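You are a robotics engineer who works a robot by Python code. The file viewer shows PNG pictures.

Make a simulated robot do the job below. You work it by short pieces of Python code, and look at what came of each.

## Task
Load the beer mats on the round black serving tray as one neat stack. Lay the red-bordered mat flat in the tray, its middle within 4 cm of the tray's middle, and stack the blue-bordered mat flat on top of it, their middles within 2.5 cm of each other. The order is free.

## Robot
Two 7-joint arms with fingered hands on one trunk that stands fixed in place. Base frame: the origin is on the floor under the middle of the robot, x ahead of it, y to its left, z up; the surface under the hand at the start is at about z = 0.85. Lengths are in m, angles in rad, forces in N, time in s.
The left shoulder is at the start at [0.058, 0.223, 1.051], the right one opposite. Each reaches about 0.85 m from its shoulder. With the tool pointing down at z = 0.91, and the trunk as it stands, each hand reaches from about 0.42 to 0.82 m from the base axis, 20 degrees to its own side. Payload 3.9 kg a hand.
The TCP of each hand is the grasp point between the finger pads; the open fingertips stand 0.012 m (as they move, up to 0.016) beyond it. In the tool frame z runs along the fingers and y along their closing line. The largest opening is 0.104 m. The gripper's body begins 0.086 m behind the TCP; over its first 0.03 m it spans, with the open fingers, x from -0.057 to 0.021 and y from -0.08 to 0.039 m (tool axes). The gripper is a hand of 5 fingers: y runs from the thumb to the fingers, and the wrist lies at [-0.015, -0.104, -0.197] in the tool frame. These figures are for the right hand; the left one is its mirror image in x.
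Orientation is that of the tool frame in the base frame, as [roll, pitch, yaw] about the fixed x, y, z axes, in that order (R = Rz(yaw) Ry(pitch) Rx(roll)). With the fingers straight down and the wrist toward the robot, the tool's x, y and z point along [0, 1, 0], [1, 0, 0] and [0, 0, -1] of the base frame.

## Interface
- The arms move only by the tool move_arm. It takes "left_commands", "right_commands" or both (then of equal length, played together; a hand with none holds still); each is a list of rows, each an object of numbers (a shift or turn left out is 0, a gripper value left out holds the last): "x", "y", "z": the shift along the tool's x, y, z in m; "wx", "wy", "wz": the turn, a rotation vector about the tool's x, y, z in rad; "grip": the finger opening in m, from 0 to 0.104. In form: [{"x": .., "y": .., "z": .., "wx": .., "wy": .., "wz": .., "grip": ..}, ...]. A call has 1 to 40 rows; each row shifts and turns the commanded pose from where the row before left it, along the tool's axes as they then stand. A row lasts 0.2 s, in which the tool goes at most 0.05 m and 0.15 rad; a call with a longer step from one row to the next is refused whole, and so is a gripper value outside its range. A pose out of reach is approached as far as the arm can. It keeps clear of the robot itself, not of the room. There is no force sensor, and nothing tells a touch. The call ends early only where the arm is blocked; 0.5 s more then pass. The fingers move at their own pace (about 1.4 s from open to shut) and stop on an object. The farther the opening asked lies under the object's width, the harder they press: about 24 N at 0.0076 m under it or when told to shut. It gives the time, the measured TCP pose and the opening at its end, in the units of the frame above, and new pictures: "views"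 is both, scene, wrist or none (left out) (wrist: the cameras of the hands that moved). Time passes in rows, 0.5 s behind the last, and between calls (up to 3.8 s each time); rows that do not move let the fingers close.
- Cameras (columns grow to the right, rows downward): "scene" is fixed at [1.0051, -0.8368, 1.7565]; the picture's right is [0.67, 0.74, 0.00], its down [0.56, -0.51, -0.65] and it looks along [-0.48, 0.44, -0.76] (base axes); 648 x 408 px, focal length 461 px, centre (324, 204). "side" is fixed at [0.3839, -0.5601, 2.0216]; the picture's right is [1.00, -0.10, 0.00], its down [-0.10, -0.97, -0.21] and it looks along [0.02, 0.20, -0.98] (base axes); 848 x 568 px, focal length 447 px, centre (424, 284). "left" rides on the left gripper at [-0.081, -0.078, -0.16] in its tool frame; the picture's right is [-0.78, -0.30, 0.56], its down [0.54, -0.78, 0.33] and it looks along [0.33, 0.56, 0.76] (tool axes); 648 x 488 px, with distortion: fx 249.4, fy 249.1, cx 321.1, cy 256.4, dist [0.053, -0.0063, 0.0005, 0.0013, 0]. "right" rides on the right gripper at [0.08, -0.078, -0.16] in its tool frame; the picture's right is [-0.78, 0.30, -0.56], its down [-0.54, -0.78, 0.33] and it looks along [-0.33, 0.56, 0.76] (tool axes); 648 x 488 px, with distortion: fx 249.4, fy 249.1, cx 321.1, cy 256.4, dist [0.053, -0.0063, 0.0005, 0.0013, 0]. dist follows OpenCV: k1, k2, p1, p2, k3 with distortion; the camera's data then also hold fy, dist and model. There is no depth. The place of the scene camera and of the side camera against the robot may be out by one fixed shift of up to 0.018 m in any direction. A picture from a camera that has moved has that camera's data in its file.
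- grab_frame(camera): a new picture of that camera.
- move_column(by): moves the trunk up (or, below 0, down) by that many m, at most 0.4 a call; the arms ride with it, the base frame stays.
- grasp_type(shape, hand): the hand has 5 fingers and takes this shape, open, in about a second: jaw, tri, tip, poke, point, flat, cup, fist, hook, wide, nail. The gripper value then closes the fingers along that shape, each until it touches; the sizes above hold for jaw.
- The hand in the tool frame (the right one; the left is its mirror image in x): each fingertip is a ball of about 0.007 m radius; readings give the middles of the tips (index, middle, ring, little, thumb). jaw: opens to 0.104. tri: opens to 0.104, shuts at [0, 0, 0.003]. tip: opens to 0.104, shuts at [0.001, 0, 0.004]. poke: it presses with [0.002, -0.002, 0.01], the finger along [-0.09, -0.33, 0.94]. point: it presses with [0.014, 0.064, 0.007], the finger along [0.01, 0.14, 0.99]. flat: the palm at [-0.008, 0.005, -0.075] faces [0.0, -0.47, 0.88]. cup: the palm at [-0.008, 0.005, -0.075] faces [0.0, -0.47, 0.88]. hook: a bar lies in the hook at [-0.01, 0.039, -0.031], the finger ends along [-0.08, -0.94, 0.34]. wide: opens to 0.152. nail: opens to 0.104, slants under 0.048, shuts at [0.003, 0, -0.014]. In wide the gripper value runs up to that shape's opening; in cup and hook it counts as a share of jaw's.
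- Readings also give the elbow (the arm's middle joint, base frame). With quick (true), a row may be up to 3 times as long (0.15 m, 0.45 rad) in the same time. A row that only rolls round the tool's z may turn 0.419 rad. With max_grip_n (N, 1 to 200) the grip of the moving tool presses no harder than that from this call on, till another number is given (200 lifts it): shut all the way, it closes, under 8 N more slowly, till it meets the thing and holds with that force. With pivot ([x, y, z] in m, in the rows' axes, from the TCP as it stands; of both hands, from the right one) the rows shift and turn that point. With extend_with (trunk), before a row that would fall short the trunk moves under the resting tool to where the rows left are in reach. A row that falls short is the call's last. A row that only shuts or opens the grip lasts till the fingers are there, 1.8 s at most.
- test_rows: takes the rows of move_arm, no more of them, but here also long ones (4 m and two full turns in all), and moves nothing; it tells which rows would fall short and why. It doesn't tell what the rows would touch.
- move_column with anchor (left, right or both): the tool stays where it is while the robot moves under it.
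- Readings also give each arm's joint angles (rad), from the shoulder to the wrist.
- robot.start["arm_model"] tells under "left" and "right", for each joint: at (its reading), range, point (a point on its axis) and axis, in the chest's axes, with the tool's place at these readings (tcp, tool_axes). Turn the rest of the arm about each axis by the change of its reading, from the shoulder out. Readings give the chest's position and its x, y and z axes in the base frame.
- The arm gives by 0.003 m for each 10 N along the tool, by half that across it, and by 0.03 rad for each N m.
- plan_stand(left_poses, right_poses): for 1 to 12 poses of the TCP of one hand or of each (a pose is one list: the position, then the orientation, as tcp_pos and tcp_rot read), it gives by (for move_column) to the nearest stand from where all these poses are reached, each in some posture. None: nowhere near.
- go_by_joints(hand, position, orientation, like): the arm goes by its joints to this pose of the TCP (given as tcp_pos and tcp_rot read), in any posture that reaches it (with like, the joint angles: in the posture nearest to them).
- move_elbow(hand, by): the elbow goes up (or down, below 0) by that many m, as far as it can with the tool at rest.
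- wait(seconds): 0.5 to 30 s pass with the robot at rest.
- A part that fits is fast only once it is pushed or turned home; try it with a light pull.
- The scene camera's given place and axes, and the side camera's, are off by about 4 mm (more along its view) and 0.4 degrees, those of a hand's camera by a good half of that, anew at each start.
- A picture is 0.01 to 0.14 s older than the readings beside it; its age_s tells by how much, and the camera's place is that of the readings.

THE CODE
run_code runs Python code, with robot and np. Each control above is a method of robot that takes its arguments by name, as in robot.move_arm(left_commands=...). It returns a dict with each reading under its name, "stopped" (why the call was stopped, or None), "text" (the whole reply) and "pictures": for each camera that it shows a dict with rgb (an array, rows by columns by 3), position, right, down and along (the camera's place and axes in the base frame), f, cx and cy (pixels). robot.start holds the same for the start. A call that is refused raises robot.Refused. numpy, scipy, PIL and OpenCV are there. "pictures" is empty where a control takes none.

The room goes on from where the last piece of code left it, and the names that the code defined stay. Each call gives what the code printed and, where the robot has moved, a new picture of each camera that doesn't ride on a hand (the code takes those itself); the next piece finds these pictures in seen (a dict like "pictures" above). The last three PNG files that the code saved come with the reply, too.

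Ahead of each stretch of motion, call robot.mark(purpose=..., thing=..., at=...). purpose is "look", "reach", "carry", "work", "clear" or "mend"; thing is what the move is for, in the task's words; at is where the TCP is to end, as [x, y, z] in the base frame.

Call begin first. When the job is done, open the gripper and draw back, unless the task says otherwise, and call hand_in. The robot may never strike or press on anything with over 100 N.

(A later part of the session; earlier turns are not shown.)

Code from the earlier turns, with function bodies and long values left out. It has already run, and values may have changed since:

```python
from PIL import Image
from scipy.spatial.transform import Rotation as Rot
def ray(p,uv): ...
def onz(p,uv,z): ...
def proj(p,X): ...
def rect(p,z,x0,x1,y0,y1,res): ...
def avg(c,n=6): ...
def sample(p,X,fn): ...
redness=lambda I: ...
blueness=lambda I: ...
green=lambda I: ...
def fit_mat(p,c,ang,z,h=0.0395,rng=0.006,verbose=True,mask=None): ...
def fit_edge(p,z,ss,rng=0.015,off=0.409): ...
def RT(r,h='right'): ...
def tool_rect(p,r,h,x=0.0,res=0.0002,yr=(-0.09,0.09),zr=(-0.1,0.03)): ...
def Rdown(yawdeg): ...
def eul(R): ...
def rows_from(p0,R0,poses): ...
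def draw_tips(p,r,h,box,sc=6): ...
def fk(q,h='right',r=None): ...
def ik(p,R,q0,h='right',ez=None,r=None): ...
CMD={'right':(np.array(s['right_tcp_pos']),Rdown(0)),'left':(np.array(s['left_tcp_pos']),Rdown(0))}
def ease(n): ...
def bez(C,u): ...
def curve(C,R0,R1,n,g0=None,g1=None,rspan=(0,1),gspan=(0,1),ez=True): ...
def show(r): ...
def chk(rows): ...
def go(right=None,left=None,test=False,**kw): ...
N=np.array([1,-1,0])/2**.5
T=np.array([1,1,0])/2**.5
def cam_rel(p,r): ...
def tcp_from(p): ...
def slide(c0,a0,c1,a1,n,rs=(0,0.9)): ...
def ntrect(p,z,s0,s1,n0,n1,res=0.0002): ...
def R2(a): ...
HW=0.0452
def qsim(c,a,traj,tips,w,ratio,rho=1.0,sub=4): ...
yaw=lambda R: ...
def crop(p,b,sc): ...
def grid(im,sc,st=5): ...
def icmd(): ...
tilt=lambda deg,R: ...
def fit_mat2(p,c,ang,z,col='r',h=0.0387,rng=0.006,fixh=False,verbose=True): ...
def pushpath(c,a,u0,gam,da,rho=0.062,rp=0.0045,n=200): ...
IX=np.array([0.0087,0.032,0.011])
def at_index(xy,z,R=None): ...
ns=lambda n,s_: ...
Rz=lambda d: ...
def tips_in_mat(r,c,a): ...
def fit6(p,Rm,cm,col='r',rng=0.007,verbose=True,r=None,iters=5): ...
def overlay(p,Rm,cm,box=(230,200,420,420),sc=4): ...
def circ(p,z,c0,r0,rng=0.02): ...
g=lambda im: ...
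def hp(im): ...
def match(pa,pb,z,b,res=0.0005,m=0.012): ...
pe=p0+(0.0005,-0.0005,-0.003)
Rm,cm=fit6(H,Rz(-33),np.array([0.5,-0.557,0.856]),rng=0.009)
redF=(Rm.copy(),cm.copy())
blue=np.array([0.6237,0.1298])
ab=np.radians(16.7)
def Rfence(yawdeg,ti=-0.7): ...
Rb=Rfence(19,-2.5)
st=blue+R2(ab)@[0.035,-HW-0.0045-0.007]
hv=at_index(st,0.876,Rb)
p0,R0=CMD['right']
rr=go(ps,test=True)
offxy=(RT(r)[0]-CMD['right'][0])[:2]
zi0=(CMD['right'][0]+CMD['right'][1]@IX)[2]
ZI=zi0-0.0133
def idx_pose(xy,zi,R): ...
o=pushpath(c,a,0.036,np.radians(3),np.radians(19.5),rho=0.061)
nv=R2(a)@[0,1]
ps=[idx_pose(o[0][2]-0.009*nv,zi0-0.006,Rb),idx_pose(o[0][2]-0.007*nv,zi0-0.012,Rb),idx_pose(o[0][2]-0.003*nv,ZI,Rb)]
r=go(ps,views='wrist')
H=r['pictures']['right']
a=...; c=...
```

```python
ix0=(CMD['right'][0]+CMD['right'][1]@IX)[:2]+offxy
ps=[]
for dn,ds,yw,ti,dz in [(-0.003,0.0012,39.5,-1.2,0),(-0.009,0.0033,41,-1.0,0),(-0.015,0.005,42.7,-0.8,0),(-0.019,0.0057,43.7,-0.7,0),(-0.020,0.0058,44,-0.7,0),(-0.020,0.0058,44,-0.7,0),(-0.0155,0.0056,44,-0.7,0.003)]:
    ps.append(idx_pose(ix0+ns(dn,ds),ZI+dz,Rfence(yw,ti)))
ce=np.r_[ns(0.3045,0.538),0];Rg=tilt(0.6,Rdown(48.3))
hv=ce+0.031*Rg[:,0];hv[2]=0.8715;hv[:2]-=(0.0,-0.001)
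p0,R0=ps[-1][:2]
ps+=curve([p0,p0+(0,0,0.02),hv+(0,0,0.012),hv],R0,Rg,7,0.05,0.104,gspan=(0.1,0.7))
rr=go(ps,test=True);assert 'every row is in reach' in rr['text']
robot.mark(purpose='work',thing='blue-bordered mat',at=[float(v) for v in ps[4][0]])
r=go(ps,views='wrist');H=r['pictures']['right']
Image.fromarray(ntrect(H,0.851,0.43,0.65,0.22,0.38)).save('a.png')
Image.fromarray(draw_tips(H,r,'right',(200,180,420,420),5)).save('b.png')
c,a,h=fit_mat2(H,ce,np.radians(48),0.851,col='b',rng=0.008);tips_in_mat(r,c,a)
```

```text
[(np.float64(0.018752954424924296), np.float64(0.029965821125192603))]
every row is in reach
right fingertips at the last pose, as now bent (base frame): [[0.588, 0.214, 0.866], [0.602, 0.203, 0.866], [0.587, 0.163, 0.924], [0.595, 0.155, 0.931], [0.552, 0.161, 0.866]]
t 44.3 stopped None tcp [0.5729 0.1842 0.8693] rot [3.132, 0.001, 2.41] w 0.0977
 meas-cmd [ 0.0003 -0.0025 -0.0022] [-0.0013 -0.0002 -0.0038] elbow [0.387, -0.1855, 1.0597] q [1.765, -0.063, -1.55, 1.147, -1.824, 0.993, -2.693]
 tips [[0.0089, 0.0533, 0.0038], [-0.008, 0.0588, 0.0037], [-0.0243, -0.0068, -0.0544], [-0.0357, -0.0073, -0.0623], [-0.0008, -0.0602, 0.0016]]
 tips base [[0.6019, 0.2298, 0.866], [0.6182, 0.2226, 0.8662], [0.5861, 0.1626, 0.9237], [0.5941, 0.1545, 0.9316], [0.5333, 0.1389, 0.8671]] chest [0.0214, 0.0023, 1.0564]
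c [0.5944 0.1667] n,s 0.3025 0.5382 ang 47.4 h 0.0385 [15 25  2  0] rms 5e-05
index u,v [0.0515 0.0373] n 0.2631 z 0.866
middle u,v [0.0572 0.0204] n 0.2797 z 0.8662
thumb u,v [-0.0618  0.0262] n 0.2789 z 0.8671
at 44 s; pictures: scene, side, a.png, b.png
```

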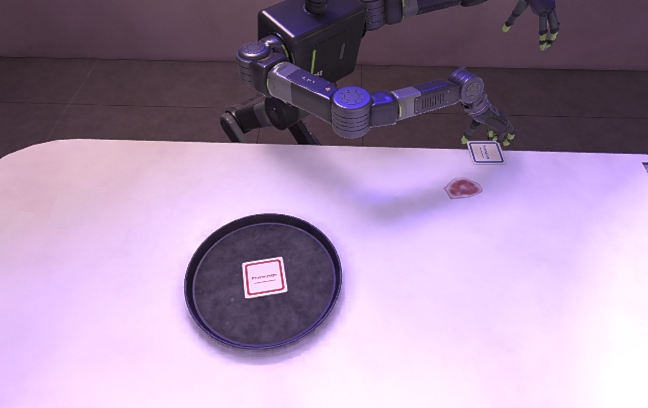

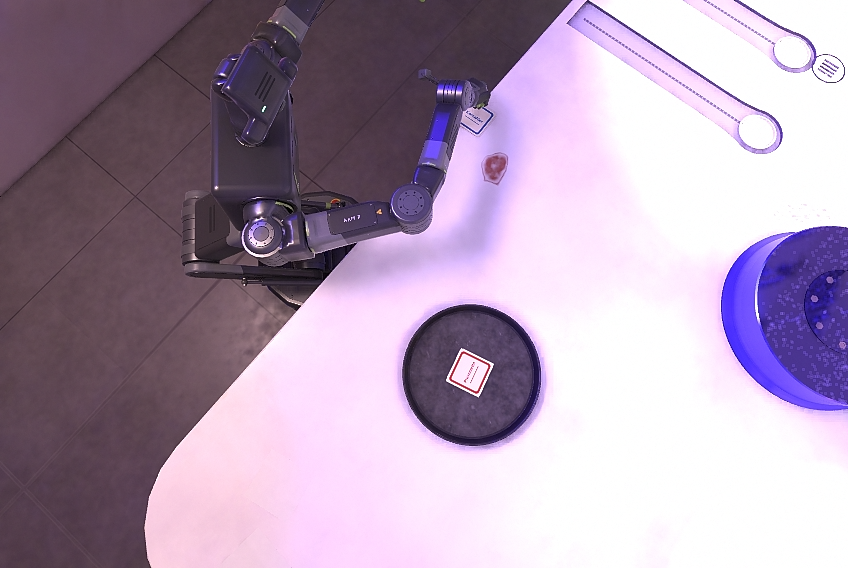

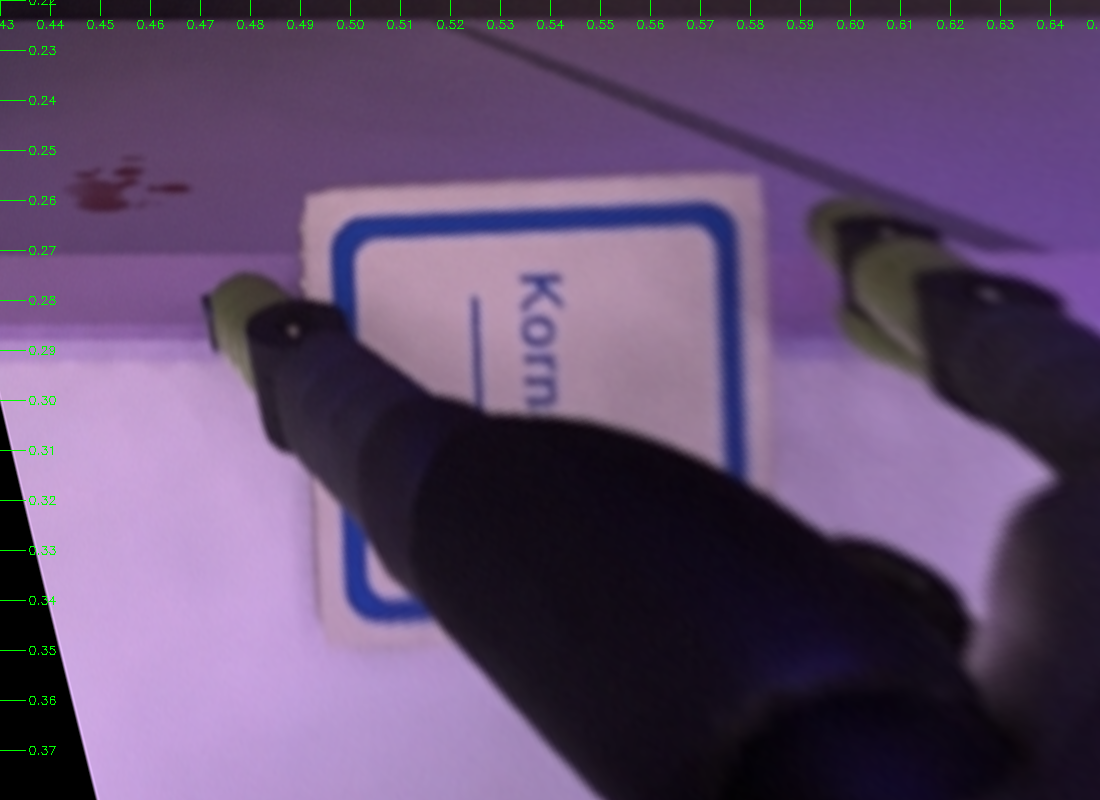

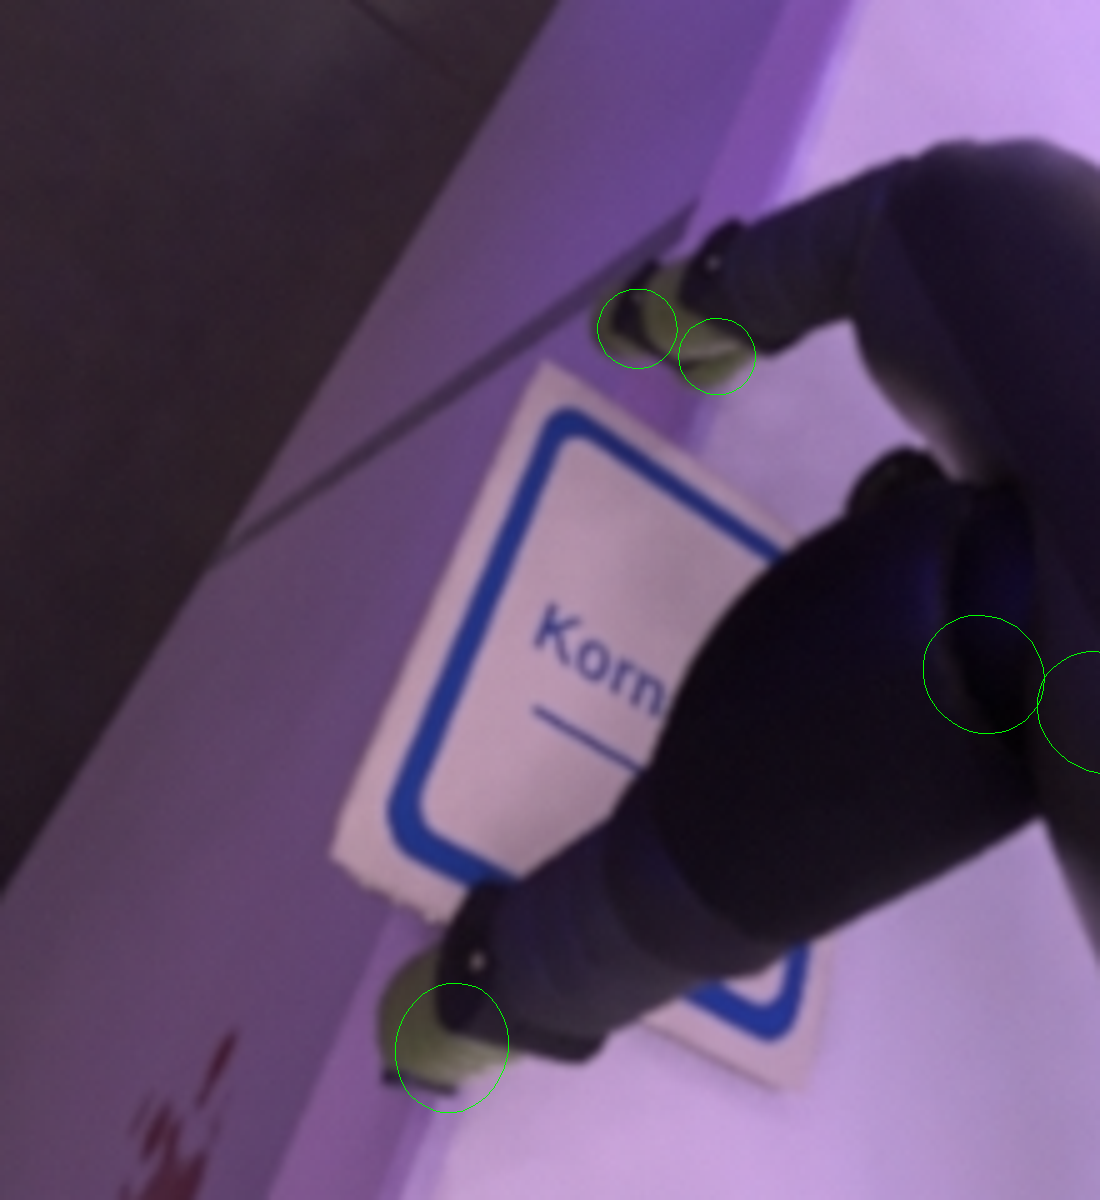

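```python
Hn=avg('right',3)
Image.fromarray(np.hstack([draw_tips(H,r,'right',(270,200,400,420),5),draw_tips(Hn,r,'right',(270,200,400,420),5)])).save('a.png')
print(H['position'],Hn['position']);Rm,cm=fit6(Hn,Rz(47.4),np.r_[c,0.851],col='b');print(cm@N,cm@T);print(icmd())
```

```text
[0.4593 0.1795 1.0259] [0.4595 0.1793 1.0258]
centre [0.5952 0.1665 0.8503] normal [ 0.005 -0.002  1.   ] ang 47.4 [22 32  6  1] rms 4e-05
 in tool: centre [-0.0296  0.0031  0.018 ] normal [-0.006  0.012 -1.   ] u [-0.008  1.     0.012]
0.3031394740940152 0.5386602408760606
[[0.603, 0.232, 0.866], [0.619, 0.224, 0.866], [0.587, 0.163, 0.924], [0.595, 0.155, 0.931], [0.534, 0.141, 0.868]]
at 49 s; pictures: scene, side, a.png
```

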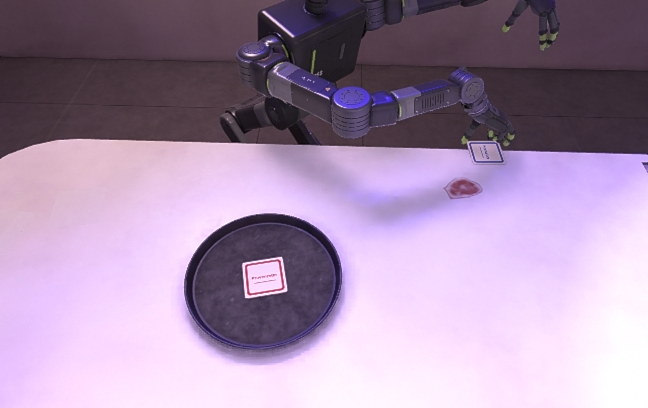

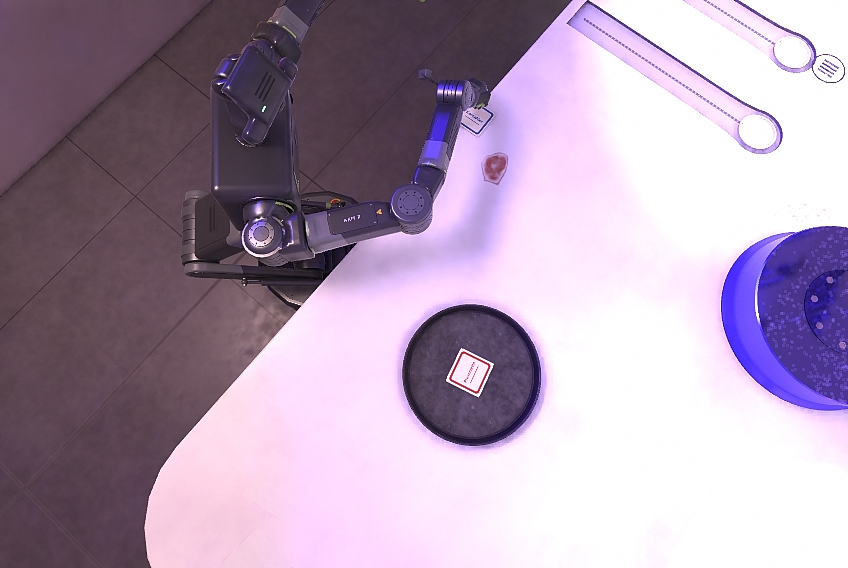

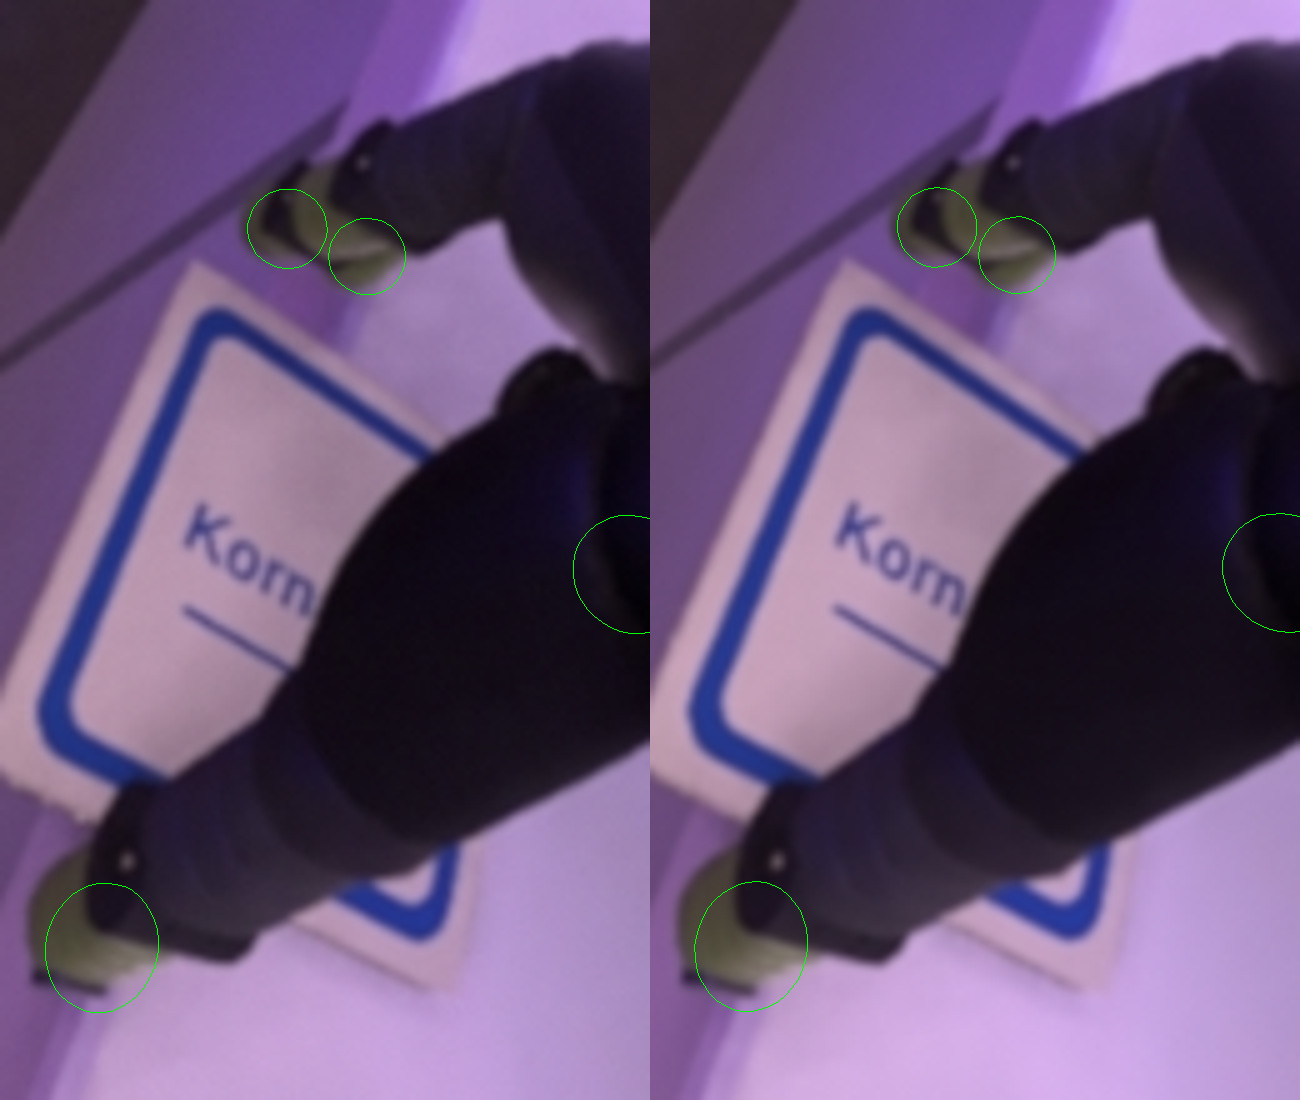

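```python
p0,R0=CMD['right'];Rg2=tilt(0.6,Rdown(47.8))
sh=0.004*Rg2[:,1]+0.0007*Rg2[:,0];sh[2]=0
pg=p0+sh;pg[2]=p0[2]-(0.8693-0.8527)
robot.mark(purpose='reach',thing='blue-bordered mat',at=[float(v) for v in pg])
ps=[(p0+sh*e+(0,0,(pg-p0)[2]*f),Rg2,0.104) for e,f in ((0.7,0.1),(1,0.35),(1,0.7),(1,1.0))]
r=go(ps,views='wrist',max_grip_n=200);H=r['pictures']['right']
Rm,cm=fit6(H,Rm,cm,col='b');tips_in_mat(r,cm[:2],np.arctan2(Rm[1,0],Rm[0,0]))
Image.fromarray(draw_tips(H,r,'right',(200,180,420,420),5)).save('b.png')
```

```text
t 50.0 stopped None tcp [0.5747 0.1896 0.8534] rot [3.134, -0.002, 2.401] w 0.0977
 meas-cmd [-0.0001 -0.0006 -0.0015] [-0.0008  0.0034 -0.0041] elbow [0.3826, -0.1782, 1.0518] q [1.74, -0.08, -1.567, 1.117, -1.84, 0.97, -2.691]
 tips [[0.0095, 0.0542, 0.0033], [-0.008, 0.0588, 0.0037], [-0.0243, -0.0068, -0.0544], [-0.0357, -0.0073, -0.0623], [-0.0008, -0.0602, 0.0016]]
 tips base [[0.6043, 0.236, 0.8505], [0.6203, 0.2276, 0.8501], [0.5878, 0.1678, 0.9077], [0.5959, 0.1597, 0.9156], [0.5347, 0.1446, 0.8513]] chest [0.0214, 0.0023, 1.0564]
centre [0.5957 0.1661 0.8518] normal [0.01  0.001 1.   ] ang 47.3 [18 32  9  7] rms 3e-05
 in tool: centre [-0.0306 -0.0013  0.0022] normal [-0.007  0.015 -1.   ] u [-0.003  1.     0.015]
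index u,v [0.0572 0.0412] n 0.2604 z 0.8505
middle u,v [0.0619 0.0237] n 0.2777 z 0.8501
thumb u,v [-0.0571  0.0302] n 0.2758 z 0.8513
at 50 s; pictures: scene, side, b.png
```

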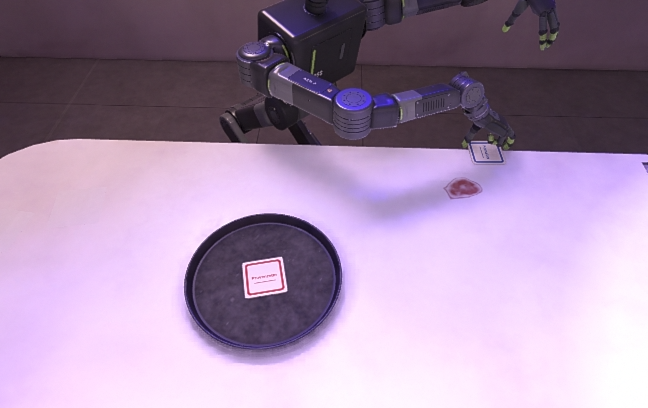

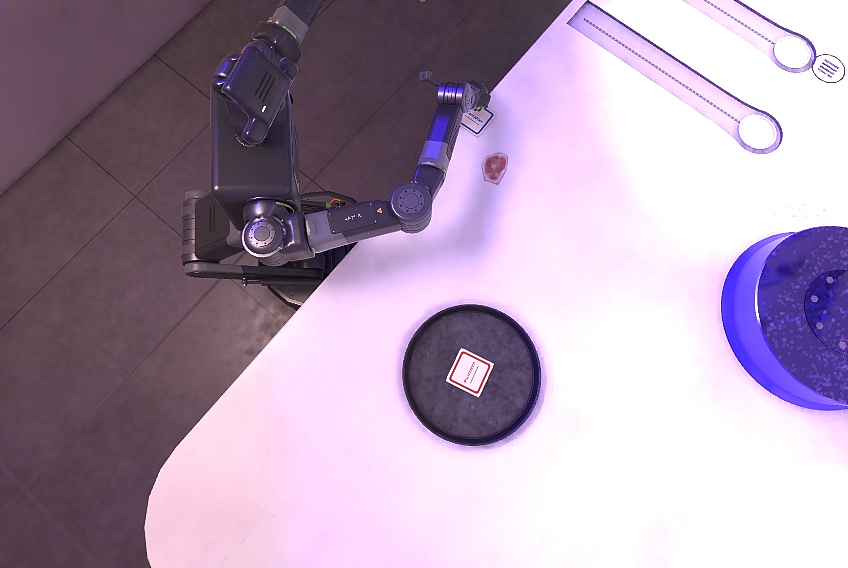

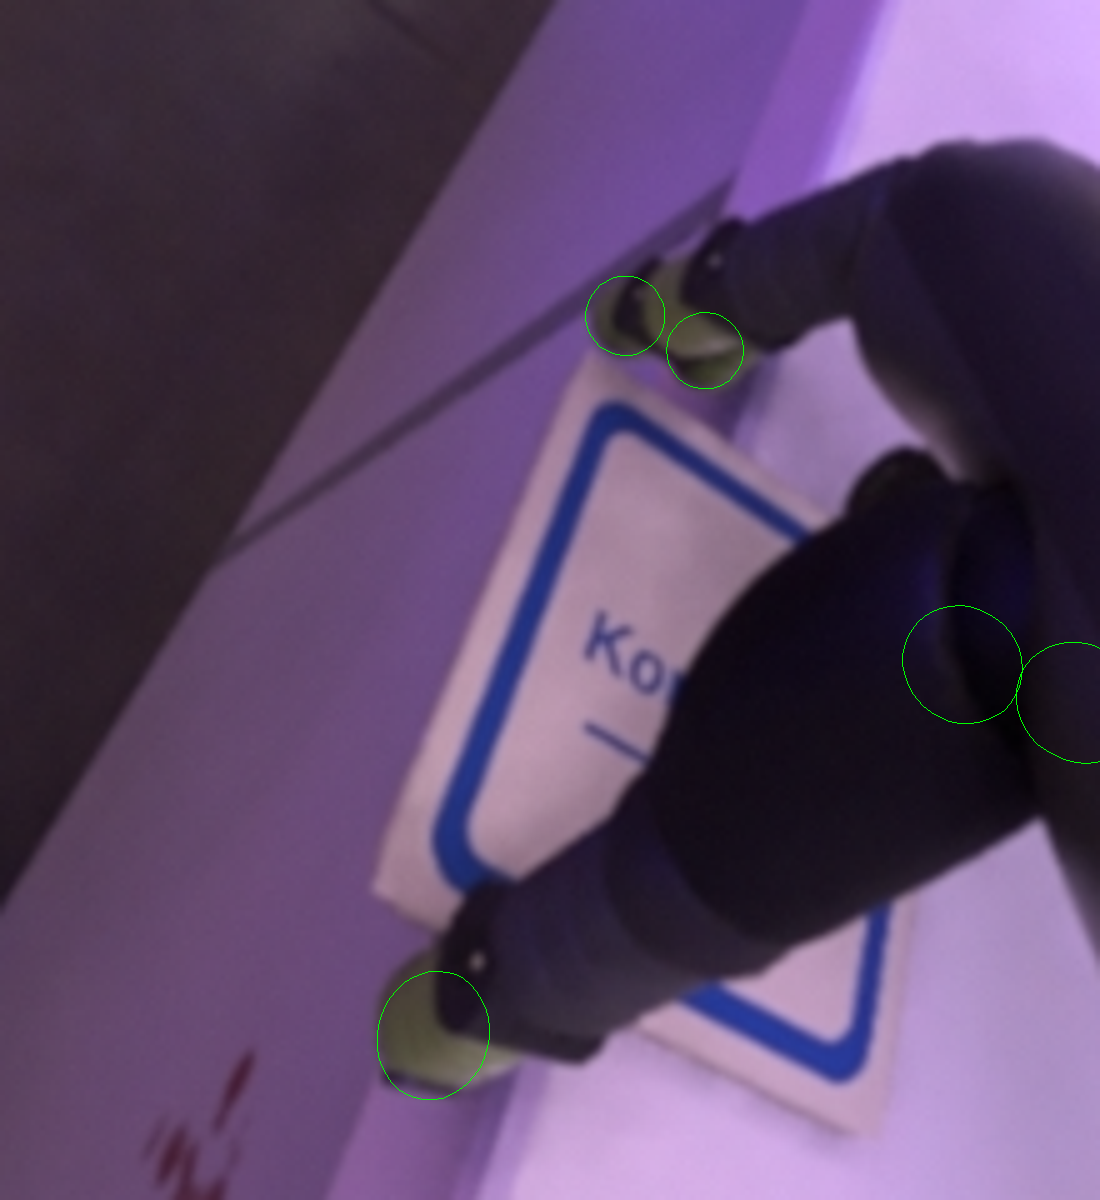

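```python
p0,R0=CMD['right'];pg=p0-0.0023*R0[:,0]-0.0012*R0[:,1]+(0,0,-0.0012)
robot.mark(purpose='reach',thing='blue-bordered mat',at=[0.5755,0.187,0.852])
r=go([(pg,R0,0.104),(pg,R0,0.082)],views='wrist',max_grip_n=4);H=r['pictures']['right']
Rm,cm=fit6(H,Rm,cm,col='b');tips_in_mat(r,cm[:2],np.arctan2(Rm[1,0],Rm[0,0]))
Image.fromarray(draw_tips(H,r,'right',(200,180,420,420),5)).save('b.png')
```

```text
t 51.9 stopped None tcp [0.5777 0.1854 0.8518] rot [3.138, 0.0, 2.398] w 0.0921
 meas-cmd [ 0.002  -0.0023 -0.0019] [-0.0051  0.0046 -0.0071] elbow [0.3831, -0.1797, 1.05] q [1.737, -0.075, -1.567, 1.115, -1.84, 0.967, -2.697]
 tips [[0.0098, 0.0539, 0.0038], [-0.0084, 0.0547, 0.0035], [-0.0246, -0.0069, -0.0595], [-0.0367, -0.008, -0.0659], [-0.0001, -0.0519, 0.0029]]
 tips base [[0.607, 0.2317, 0.8482], [0.6209, 0.22, 0.8485], [0.591, 0.1635, 0.9113], [0.5991, 0.1545, 0.9177], [0.5426, 0.1471, 0.8487]] chest [0.0214, 0.0023, 1.0564]
centre [0.5991 0.1684 0.8533] normal [-0.056  0.04   0.998] ang 47.4 [20 32  6  5] rms 4e-05
 in tool: centre [-0.0283  0.0042 -0.0011] normal [ 0.07  -0.    -0.998] u [ 0.001  1.    -0.   ]
index u,v [0.0519 0.0371] n 0.2654 z 0.8482
middle u,v [0.0527 0.0189] n 0.2835 z 0.8485
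thumb u,v [-0.0539  0.0272] n 0.2797 z 0.8487
at 52 s; pictures: scene, side, b.png
```

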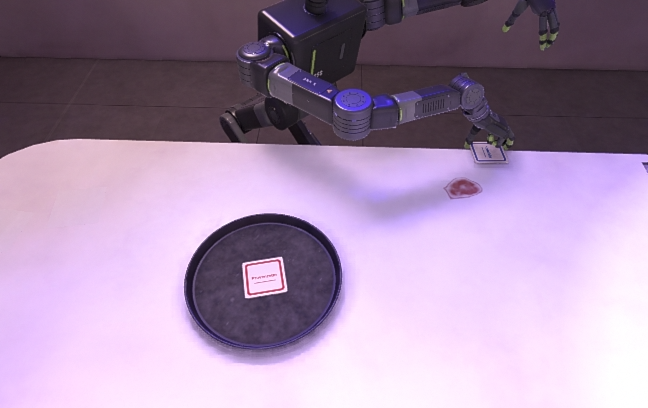

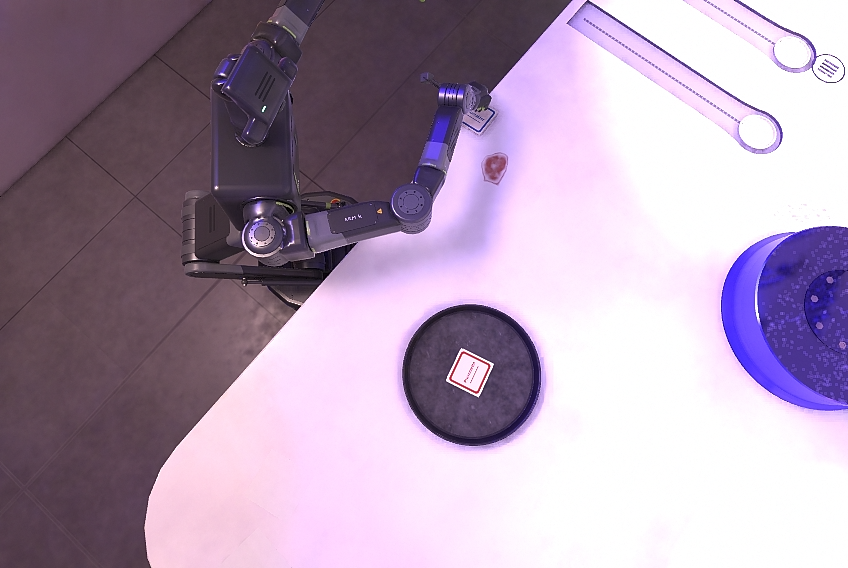

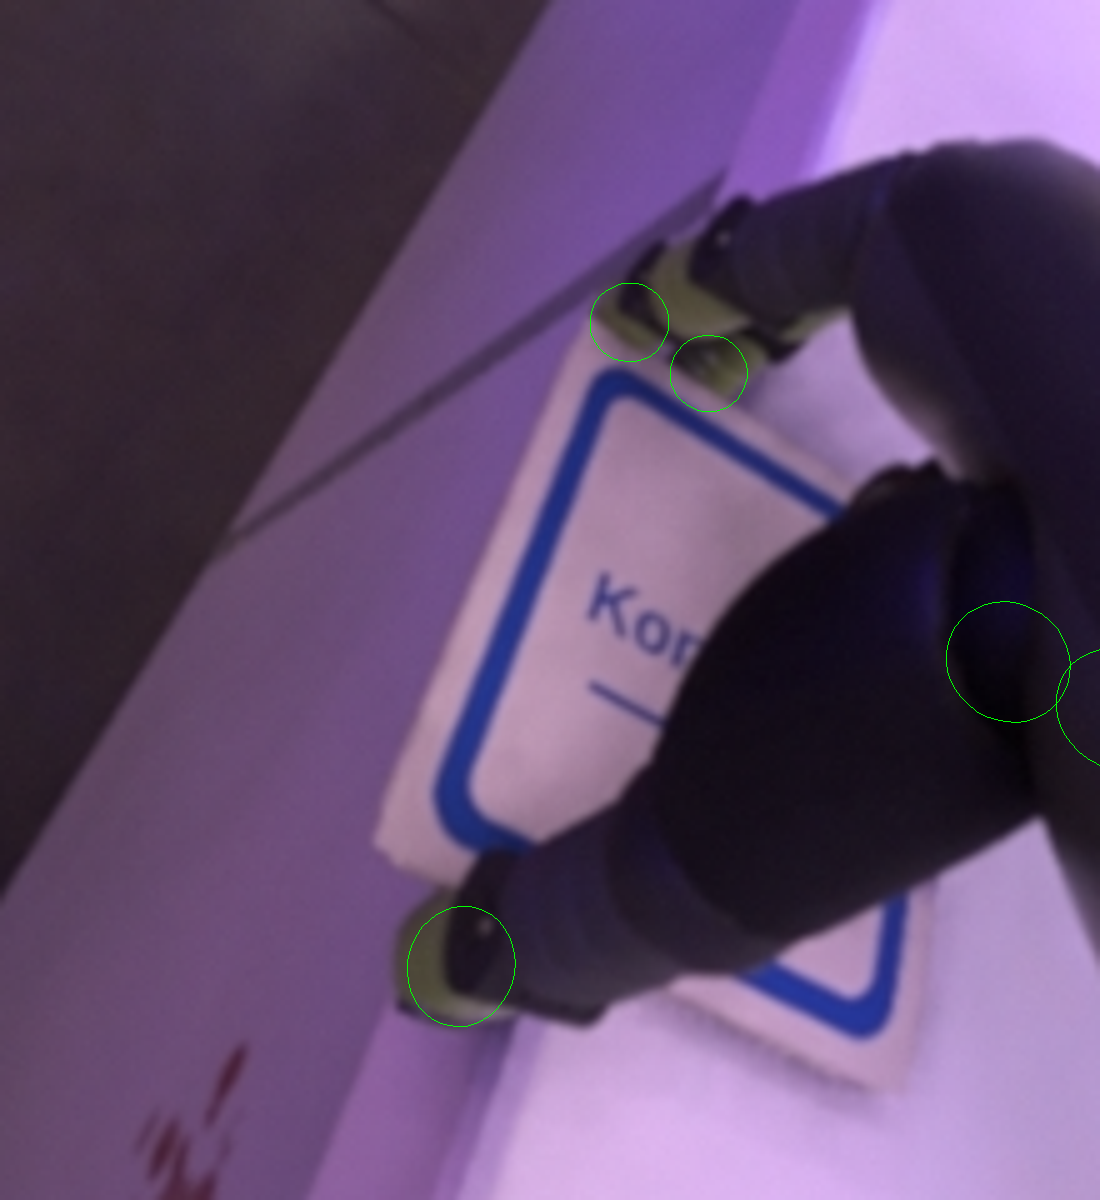

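```python
t,R=tcp_from(H);mc=R.T@(cm-t);mR=R.T@Rm
p0,R0=CMD['right']
ps=[(p0+(0,0,dz)+dn*N+ds*T,R0,None) for dz,dn,ds in [(0.003,0,0),(0.009,0,0),(0.016,0.002,0),(0.022,0.010,-0.004),(0.027,0.021,-0.013),(0.030,0.032,-0.024),(0.031,0.038,-0.031)]]
robot.mark(purpose='carry',thing='blue-bordered mat',at=[0.51,-0.533,0.87])
r=go(ps,views='wrist');H=r['pictures']['right']
t,R=tcp_from(H);Rm,cm=fit6(H,R@mR,t+R@mc,col='b')
Image.fromarray(overlay(H,Rm,cm)).save('a.png')
```

```text
t 53.7 stopped None tcp [0.5814 0.1369 0.8813] rot [3.138, 0.0, 2.398] w 0.0922
 meas-cmd [ 0.0008 -0.002  -0.0034] [-0.0051  0.0046 -0.0071] elbow [0.3877, -0.2261, 1.0639] q [1.782, 0.068, -1.534, 1.25, -1.796, 1.011, -2.721]
 tips [[0.0084, 0.0545, 0.0043], [-0.0084, 0.0547, 0.0035], [-0.0255, -0.0062, -0.0618], [-0.0373, -0.0066, -0.0682], [-0.0001, -0.0519, 0.0029]]
 tips base [[0.6121, 0.1827, 0.8772], [0.6246, 0.1715, 0.878], [0.5958, 0.1149, 0.9431], [0.6042, 0.1066, 0.9495], [0.5463, 0.0986, 0.8782]] chest [0.0214, 0.0018, 1.0564]
centre [0.6039 0.1179 0.8851] normal [-0.064  0.034  0.997] ang 47.6 [20 32  6  5] rms 4e-05
 in tool: centre [-0.0286  0.004  -0.001 ] normal [ 0.068 -0.011 -0.998] u [ 0.003  1.    -0.011]
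at 54 s; pictures: scene, side, a.png
```

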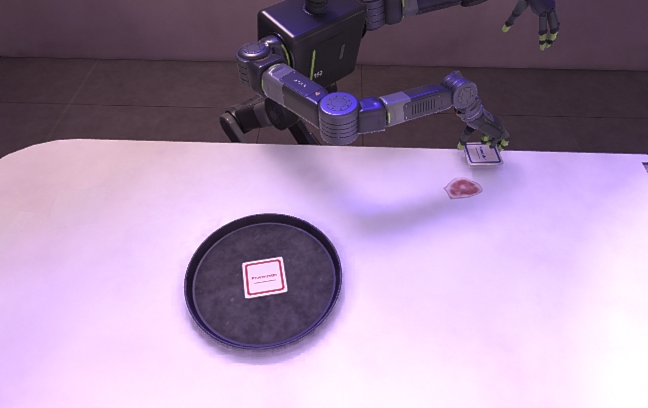

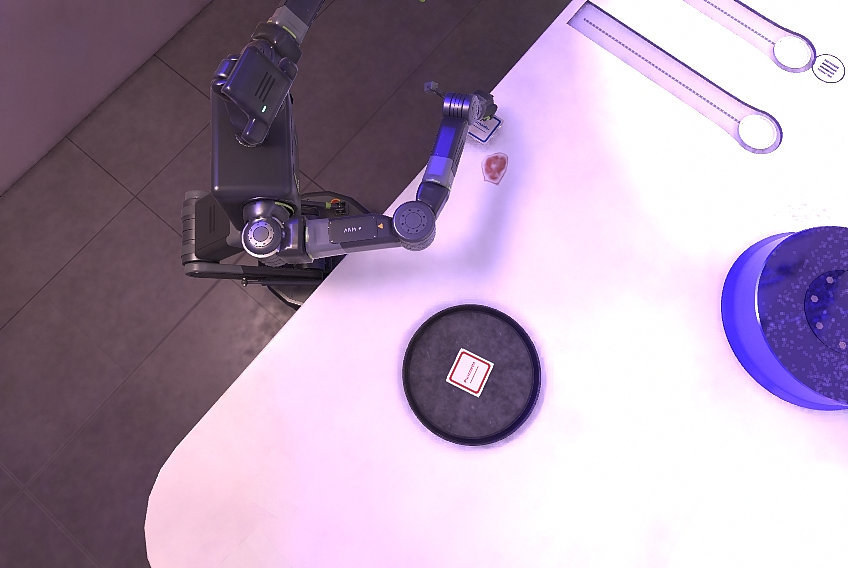

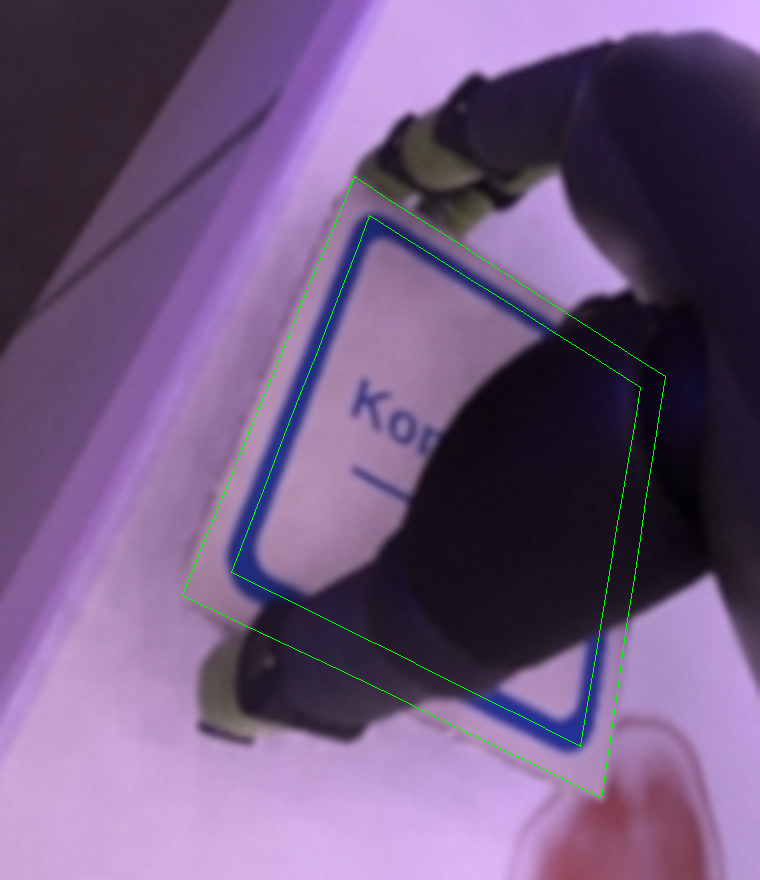

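```python
mc=R.T@(cm-t);mR=R.T@Rm
Rp=Rdown(-31.8);Rp=Rot.from_rotvec(Rp[:,1]*np.radians(11)).as_matrix()@Rp
corn=np.array([[1,1,0],[1,-1,0],[-1,-1,0],[-1,1,0]])*HW@mR.T+mc
print('corner z rel',(corn@Rp.T)[:,2].round(4),'tips',(np.array(r['right_fingertips'])@Rp.T)[:,2].round(4)-0.007)
hv=redF[1]-Rp@mc+(0.001,0.001,0);hv[2]=0.896
p0,R0=CMD['right']
ps=curve([p0,(0.58,-0.03,0.935),(0.54,-0.37,0.985),hv+(0,0.02,0.05),hv],R0,Rp,23,rspan=(0,0.85))
rr=go(ps,test=True);print(np.array([q[0] for q in ps]).round(3)[-9:])
assert 'every row is in reach' in rr['text']
robot.mark(purpose='carry',thing='blue-bordered mat',at=[float(hv[0]),float(hv[1]),0.868])
r=go(ps,views='wrist');H=avg('right',3)
t,R=tcp_from(H);Rm,cm=fit6(H,R@mR,t+R@mc,col='b')
Image.fromarray(overlay(H,*redF,(200,180,440,440),4)).save('a.png')
```

```text
corner z rel [ 0.0016 -0.0095 -0.0105  0.0006] tips [-0.0096 -0.012   0.0488  0.0528 -0.0099]
[(np.float64(0.04122264725359649), np.float64(0.09807665806784047))]
every row is in reach
right fingertips at the last pose, as now bent (base frame): [[0.559, -0.55, 0.891], [0.551, -0.563, 0.888], [0.485, -0.556, 0.95], [0.477, -0.567, 0.953], [0.465, -0.501, 0.891]]
[[ 0.538 -0.339  0.951]
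 [ 0.533 -0.375  0.95 ]
 [ 0.528 -0.409  0.947]
 [ 0.523 -0.44   0.942]
 [ 0.519 -0.467  0.936]
 [ 0.515 -0.49   0.928]
 [ 0.512 -0.508  0.918]
 [ 0.511 -0.521  0.907]
 [ 0.51  -0.527  0.896]]
t 59.5 stopped None tcp [ 0.5109 -0.5292  0.8945] rot [-3.141, -0.192, 1.016] w 0.0922
 meas-cmd [ 0.0007 -0.0018 -0.0015] [0.0003 0.0005 0.0003] elbow [0.093, -0.549, 1.0532] q [1.759, 1.522, -1.489, 1.691, -1.885, 1.086, -2.286]
 tips [[0.0084, 0.0545, 0.0043], [-0.0084, 0.0547, 0.0035], [-0.0255, -0.0062, -0.0618], [-0.0373, -0.0066, -0.0682], [-0.0001, -0.0519, 0.0029]]
 tips base [[0.562, -0.5502, 0.8919], [0.5534, -0.5644, 0.8894], [0.4863, -0.5573, 0.9503], [0.4792, -0.5679, 0.9543], [0.467, -0.5015, 0.8917]] chest [0.0182, 0.0009, 1.0589]
centre [ 0.4983 -0.5549  0.8907] normal [-0.073 -0.1    0.992] ang -31.8 [20 32  6  5] rms 4e-05
 in tool: centre [-0.0286  0.0042 -0.0012] normal [ 0.07  -0.01  -0.998] u [ 0.004  1.    -0.01 ]
at 59 s; pictures: scene, side, a.png
```

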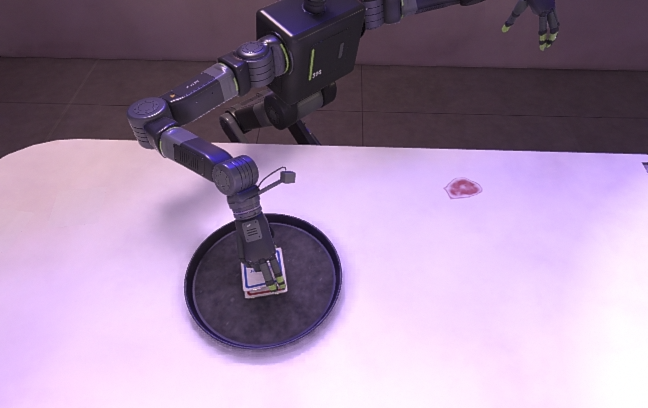

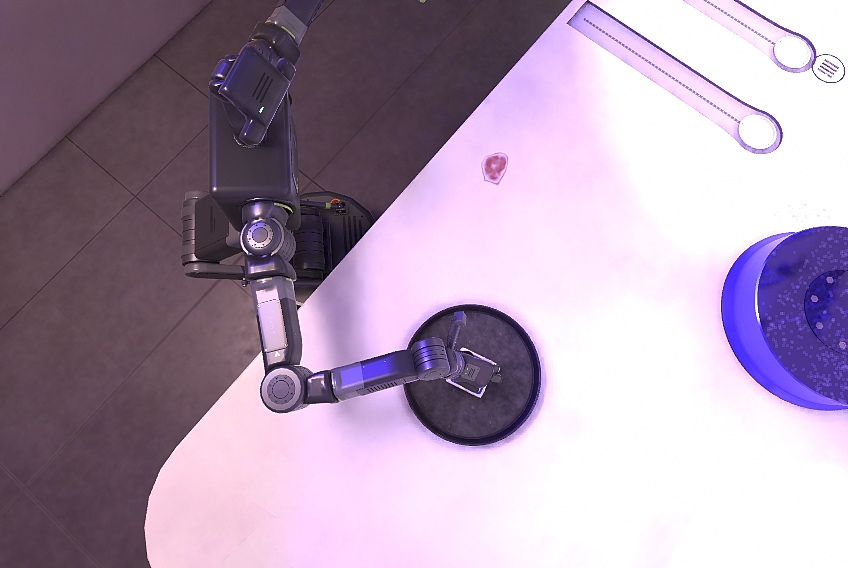

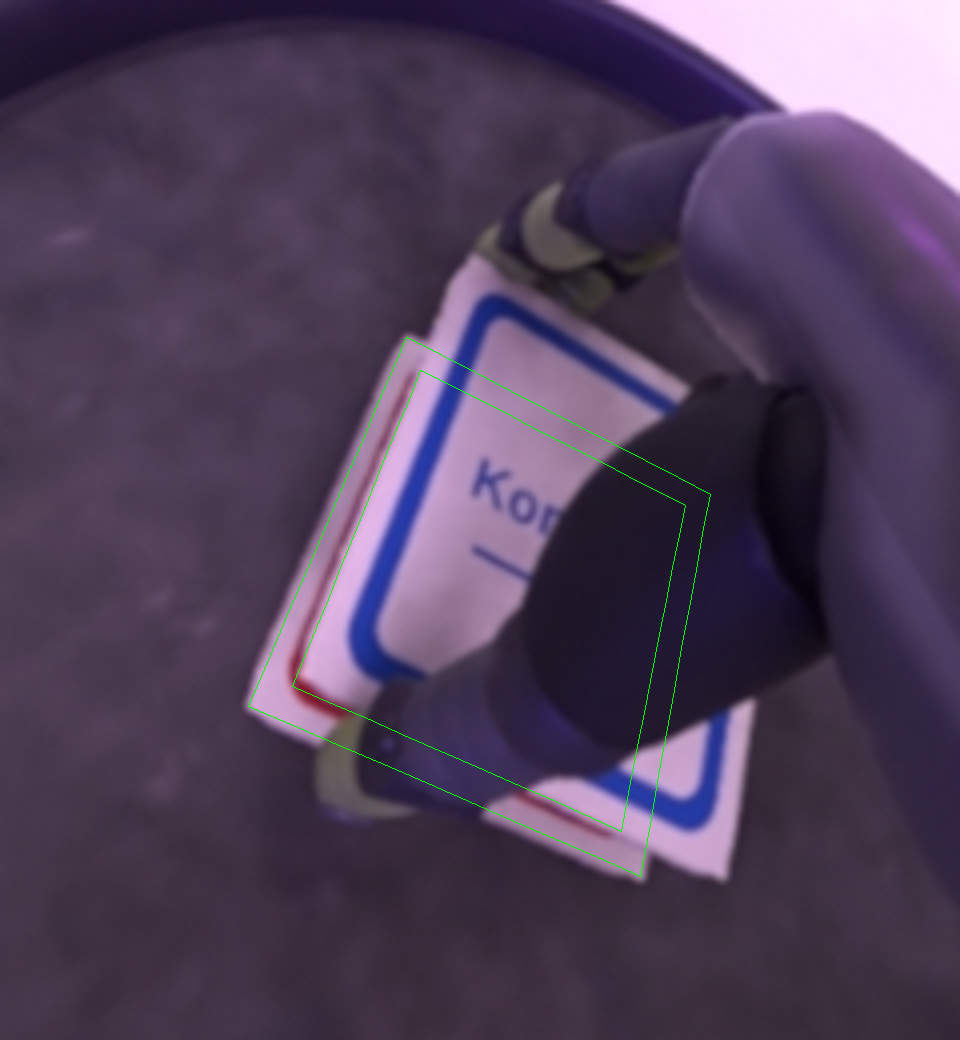

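```python
p0,R0=CMD['right'];vv=Rdown(-31.8)[:,0]
pe=p0+np.r_[(redF[1]-cm)[:2],0]+0.0005*vv+(0,0,-0.0275)
ps=curve([p0,pe],R0,R0,5)+[(pe,R0,None),(pe,R0,0.104)]
robot.mark(purpose='carry',thing='blue-bordered mat',at=[float(v) for v in RT(r)[0]+pe-p0])
r=go(ps,views='wrist');H=r['pictures']['right']
Rm,cm=fit6(H,Rz(-31.6),redF[1]+(0,0,0.0015),col='b',rng=0.009)
Image.fromarray(overlay(H,*redF,(200,180,440,440),4)).save('a.png')
```

```text
t 62.0 stopped None tcp [ 0.5089 -0.5268  0.8672] rot [3.138, -0.19, 1.019] w 0.0994
 meas-cmd [-0.001  -0.0002 -0.0013] [-0.0035 -0.002   0.0025] elbow [0.0912, -0.5487, 1.0524] q [1.703, 1.531, -1.518, 1.707, -1.92, 1.005, -2.248]
 tips [[0.0088, 0.058, 0.0035], [-0.0097, 0.0603, 0.0039], [-0.025, -0.0072, -0.0556], [-0.0371, -0.0068, -0.0644], [0.0004, -0.059, 0.0016]]
 tips base [[0.5632, -0.5493, 0.8656], [0.5556, -0.5659, 0.8618], [0.4842, -0.5528, 0.9171], [0.4774, -0.5645, 0.9234], [0.459, -0.4952, 0.8655]] chest [0.0178, 0.0013, 1.0589]
centre [ 0.4961 -0.5512  0.8586] normal [-0.    -0.009  1.   ] ang -31.1 [19 32  8  6] rms 4e-05
 in tool: centre [-0.0289  0.0032  0.0051] normal [ 0.18   0.007 -0.984] u [0.013 1.    0.009]
at 62 s; pictures: scene, side, a.png
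```

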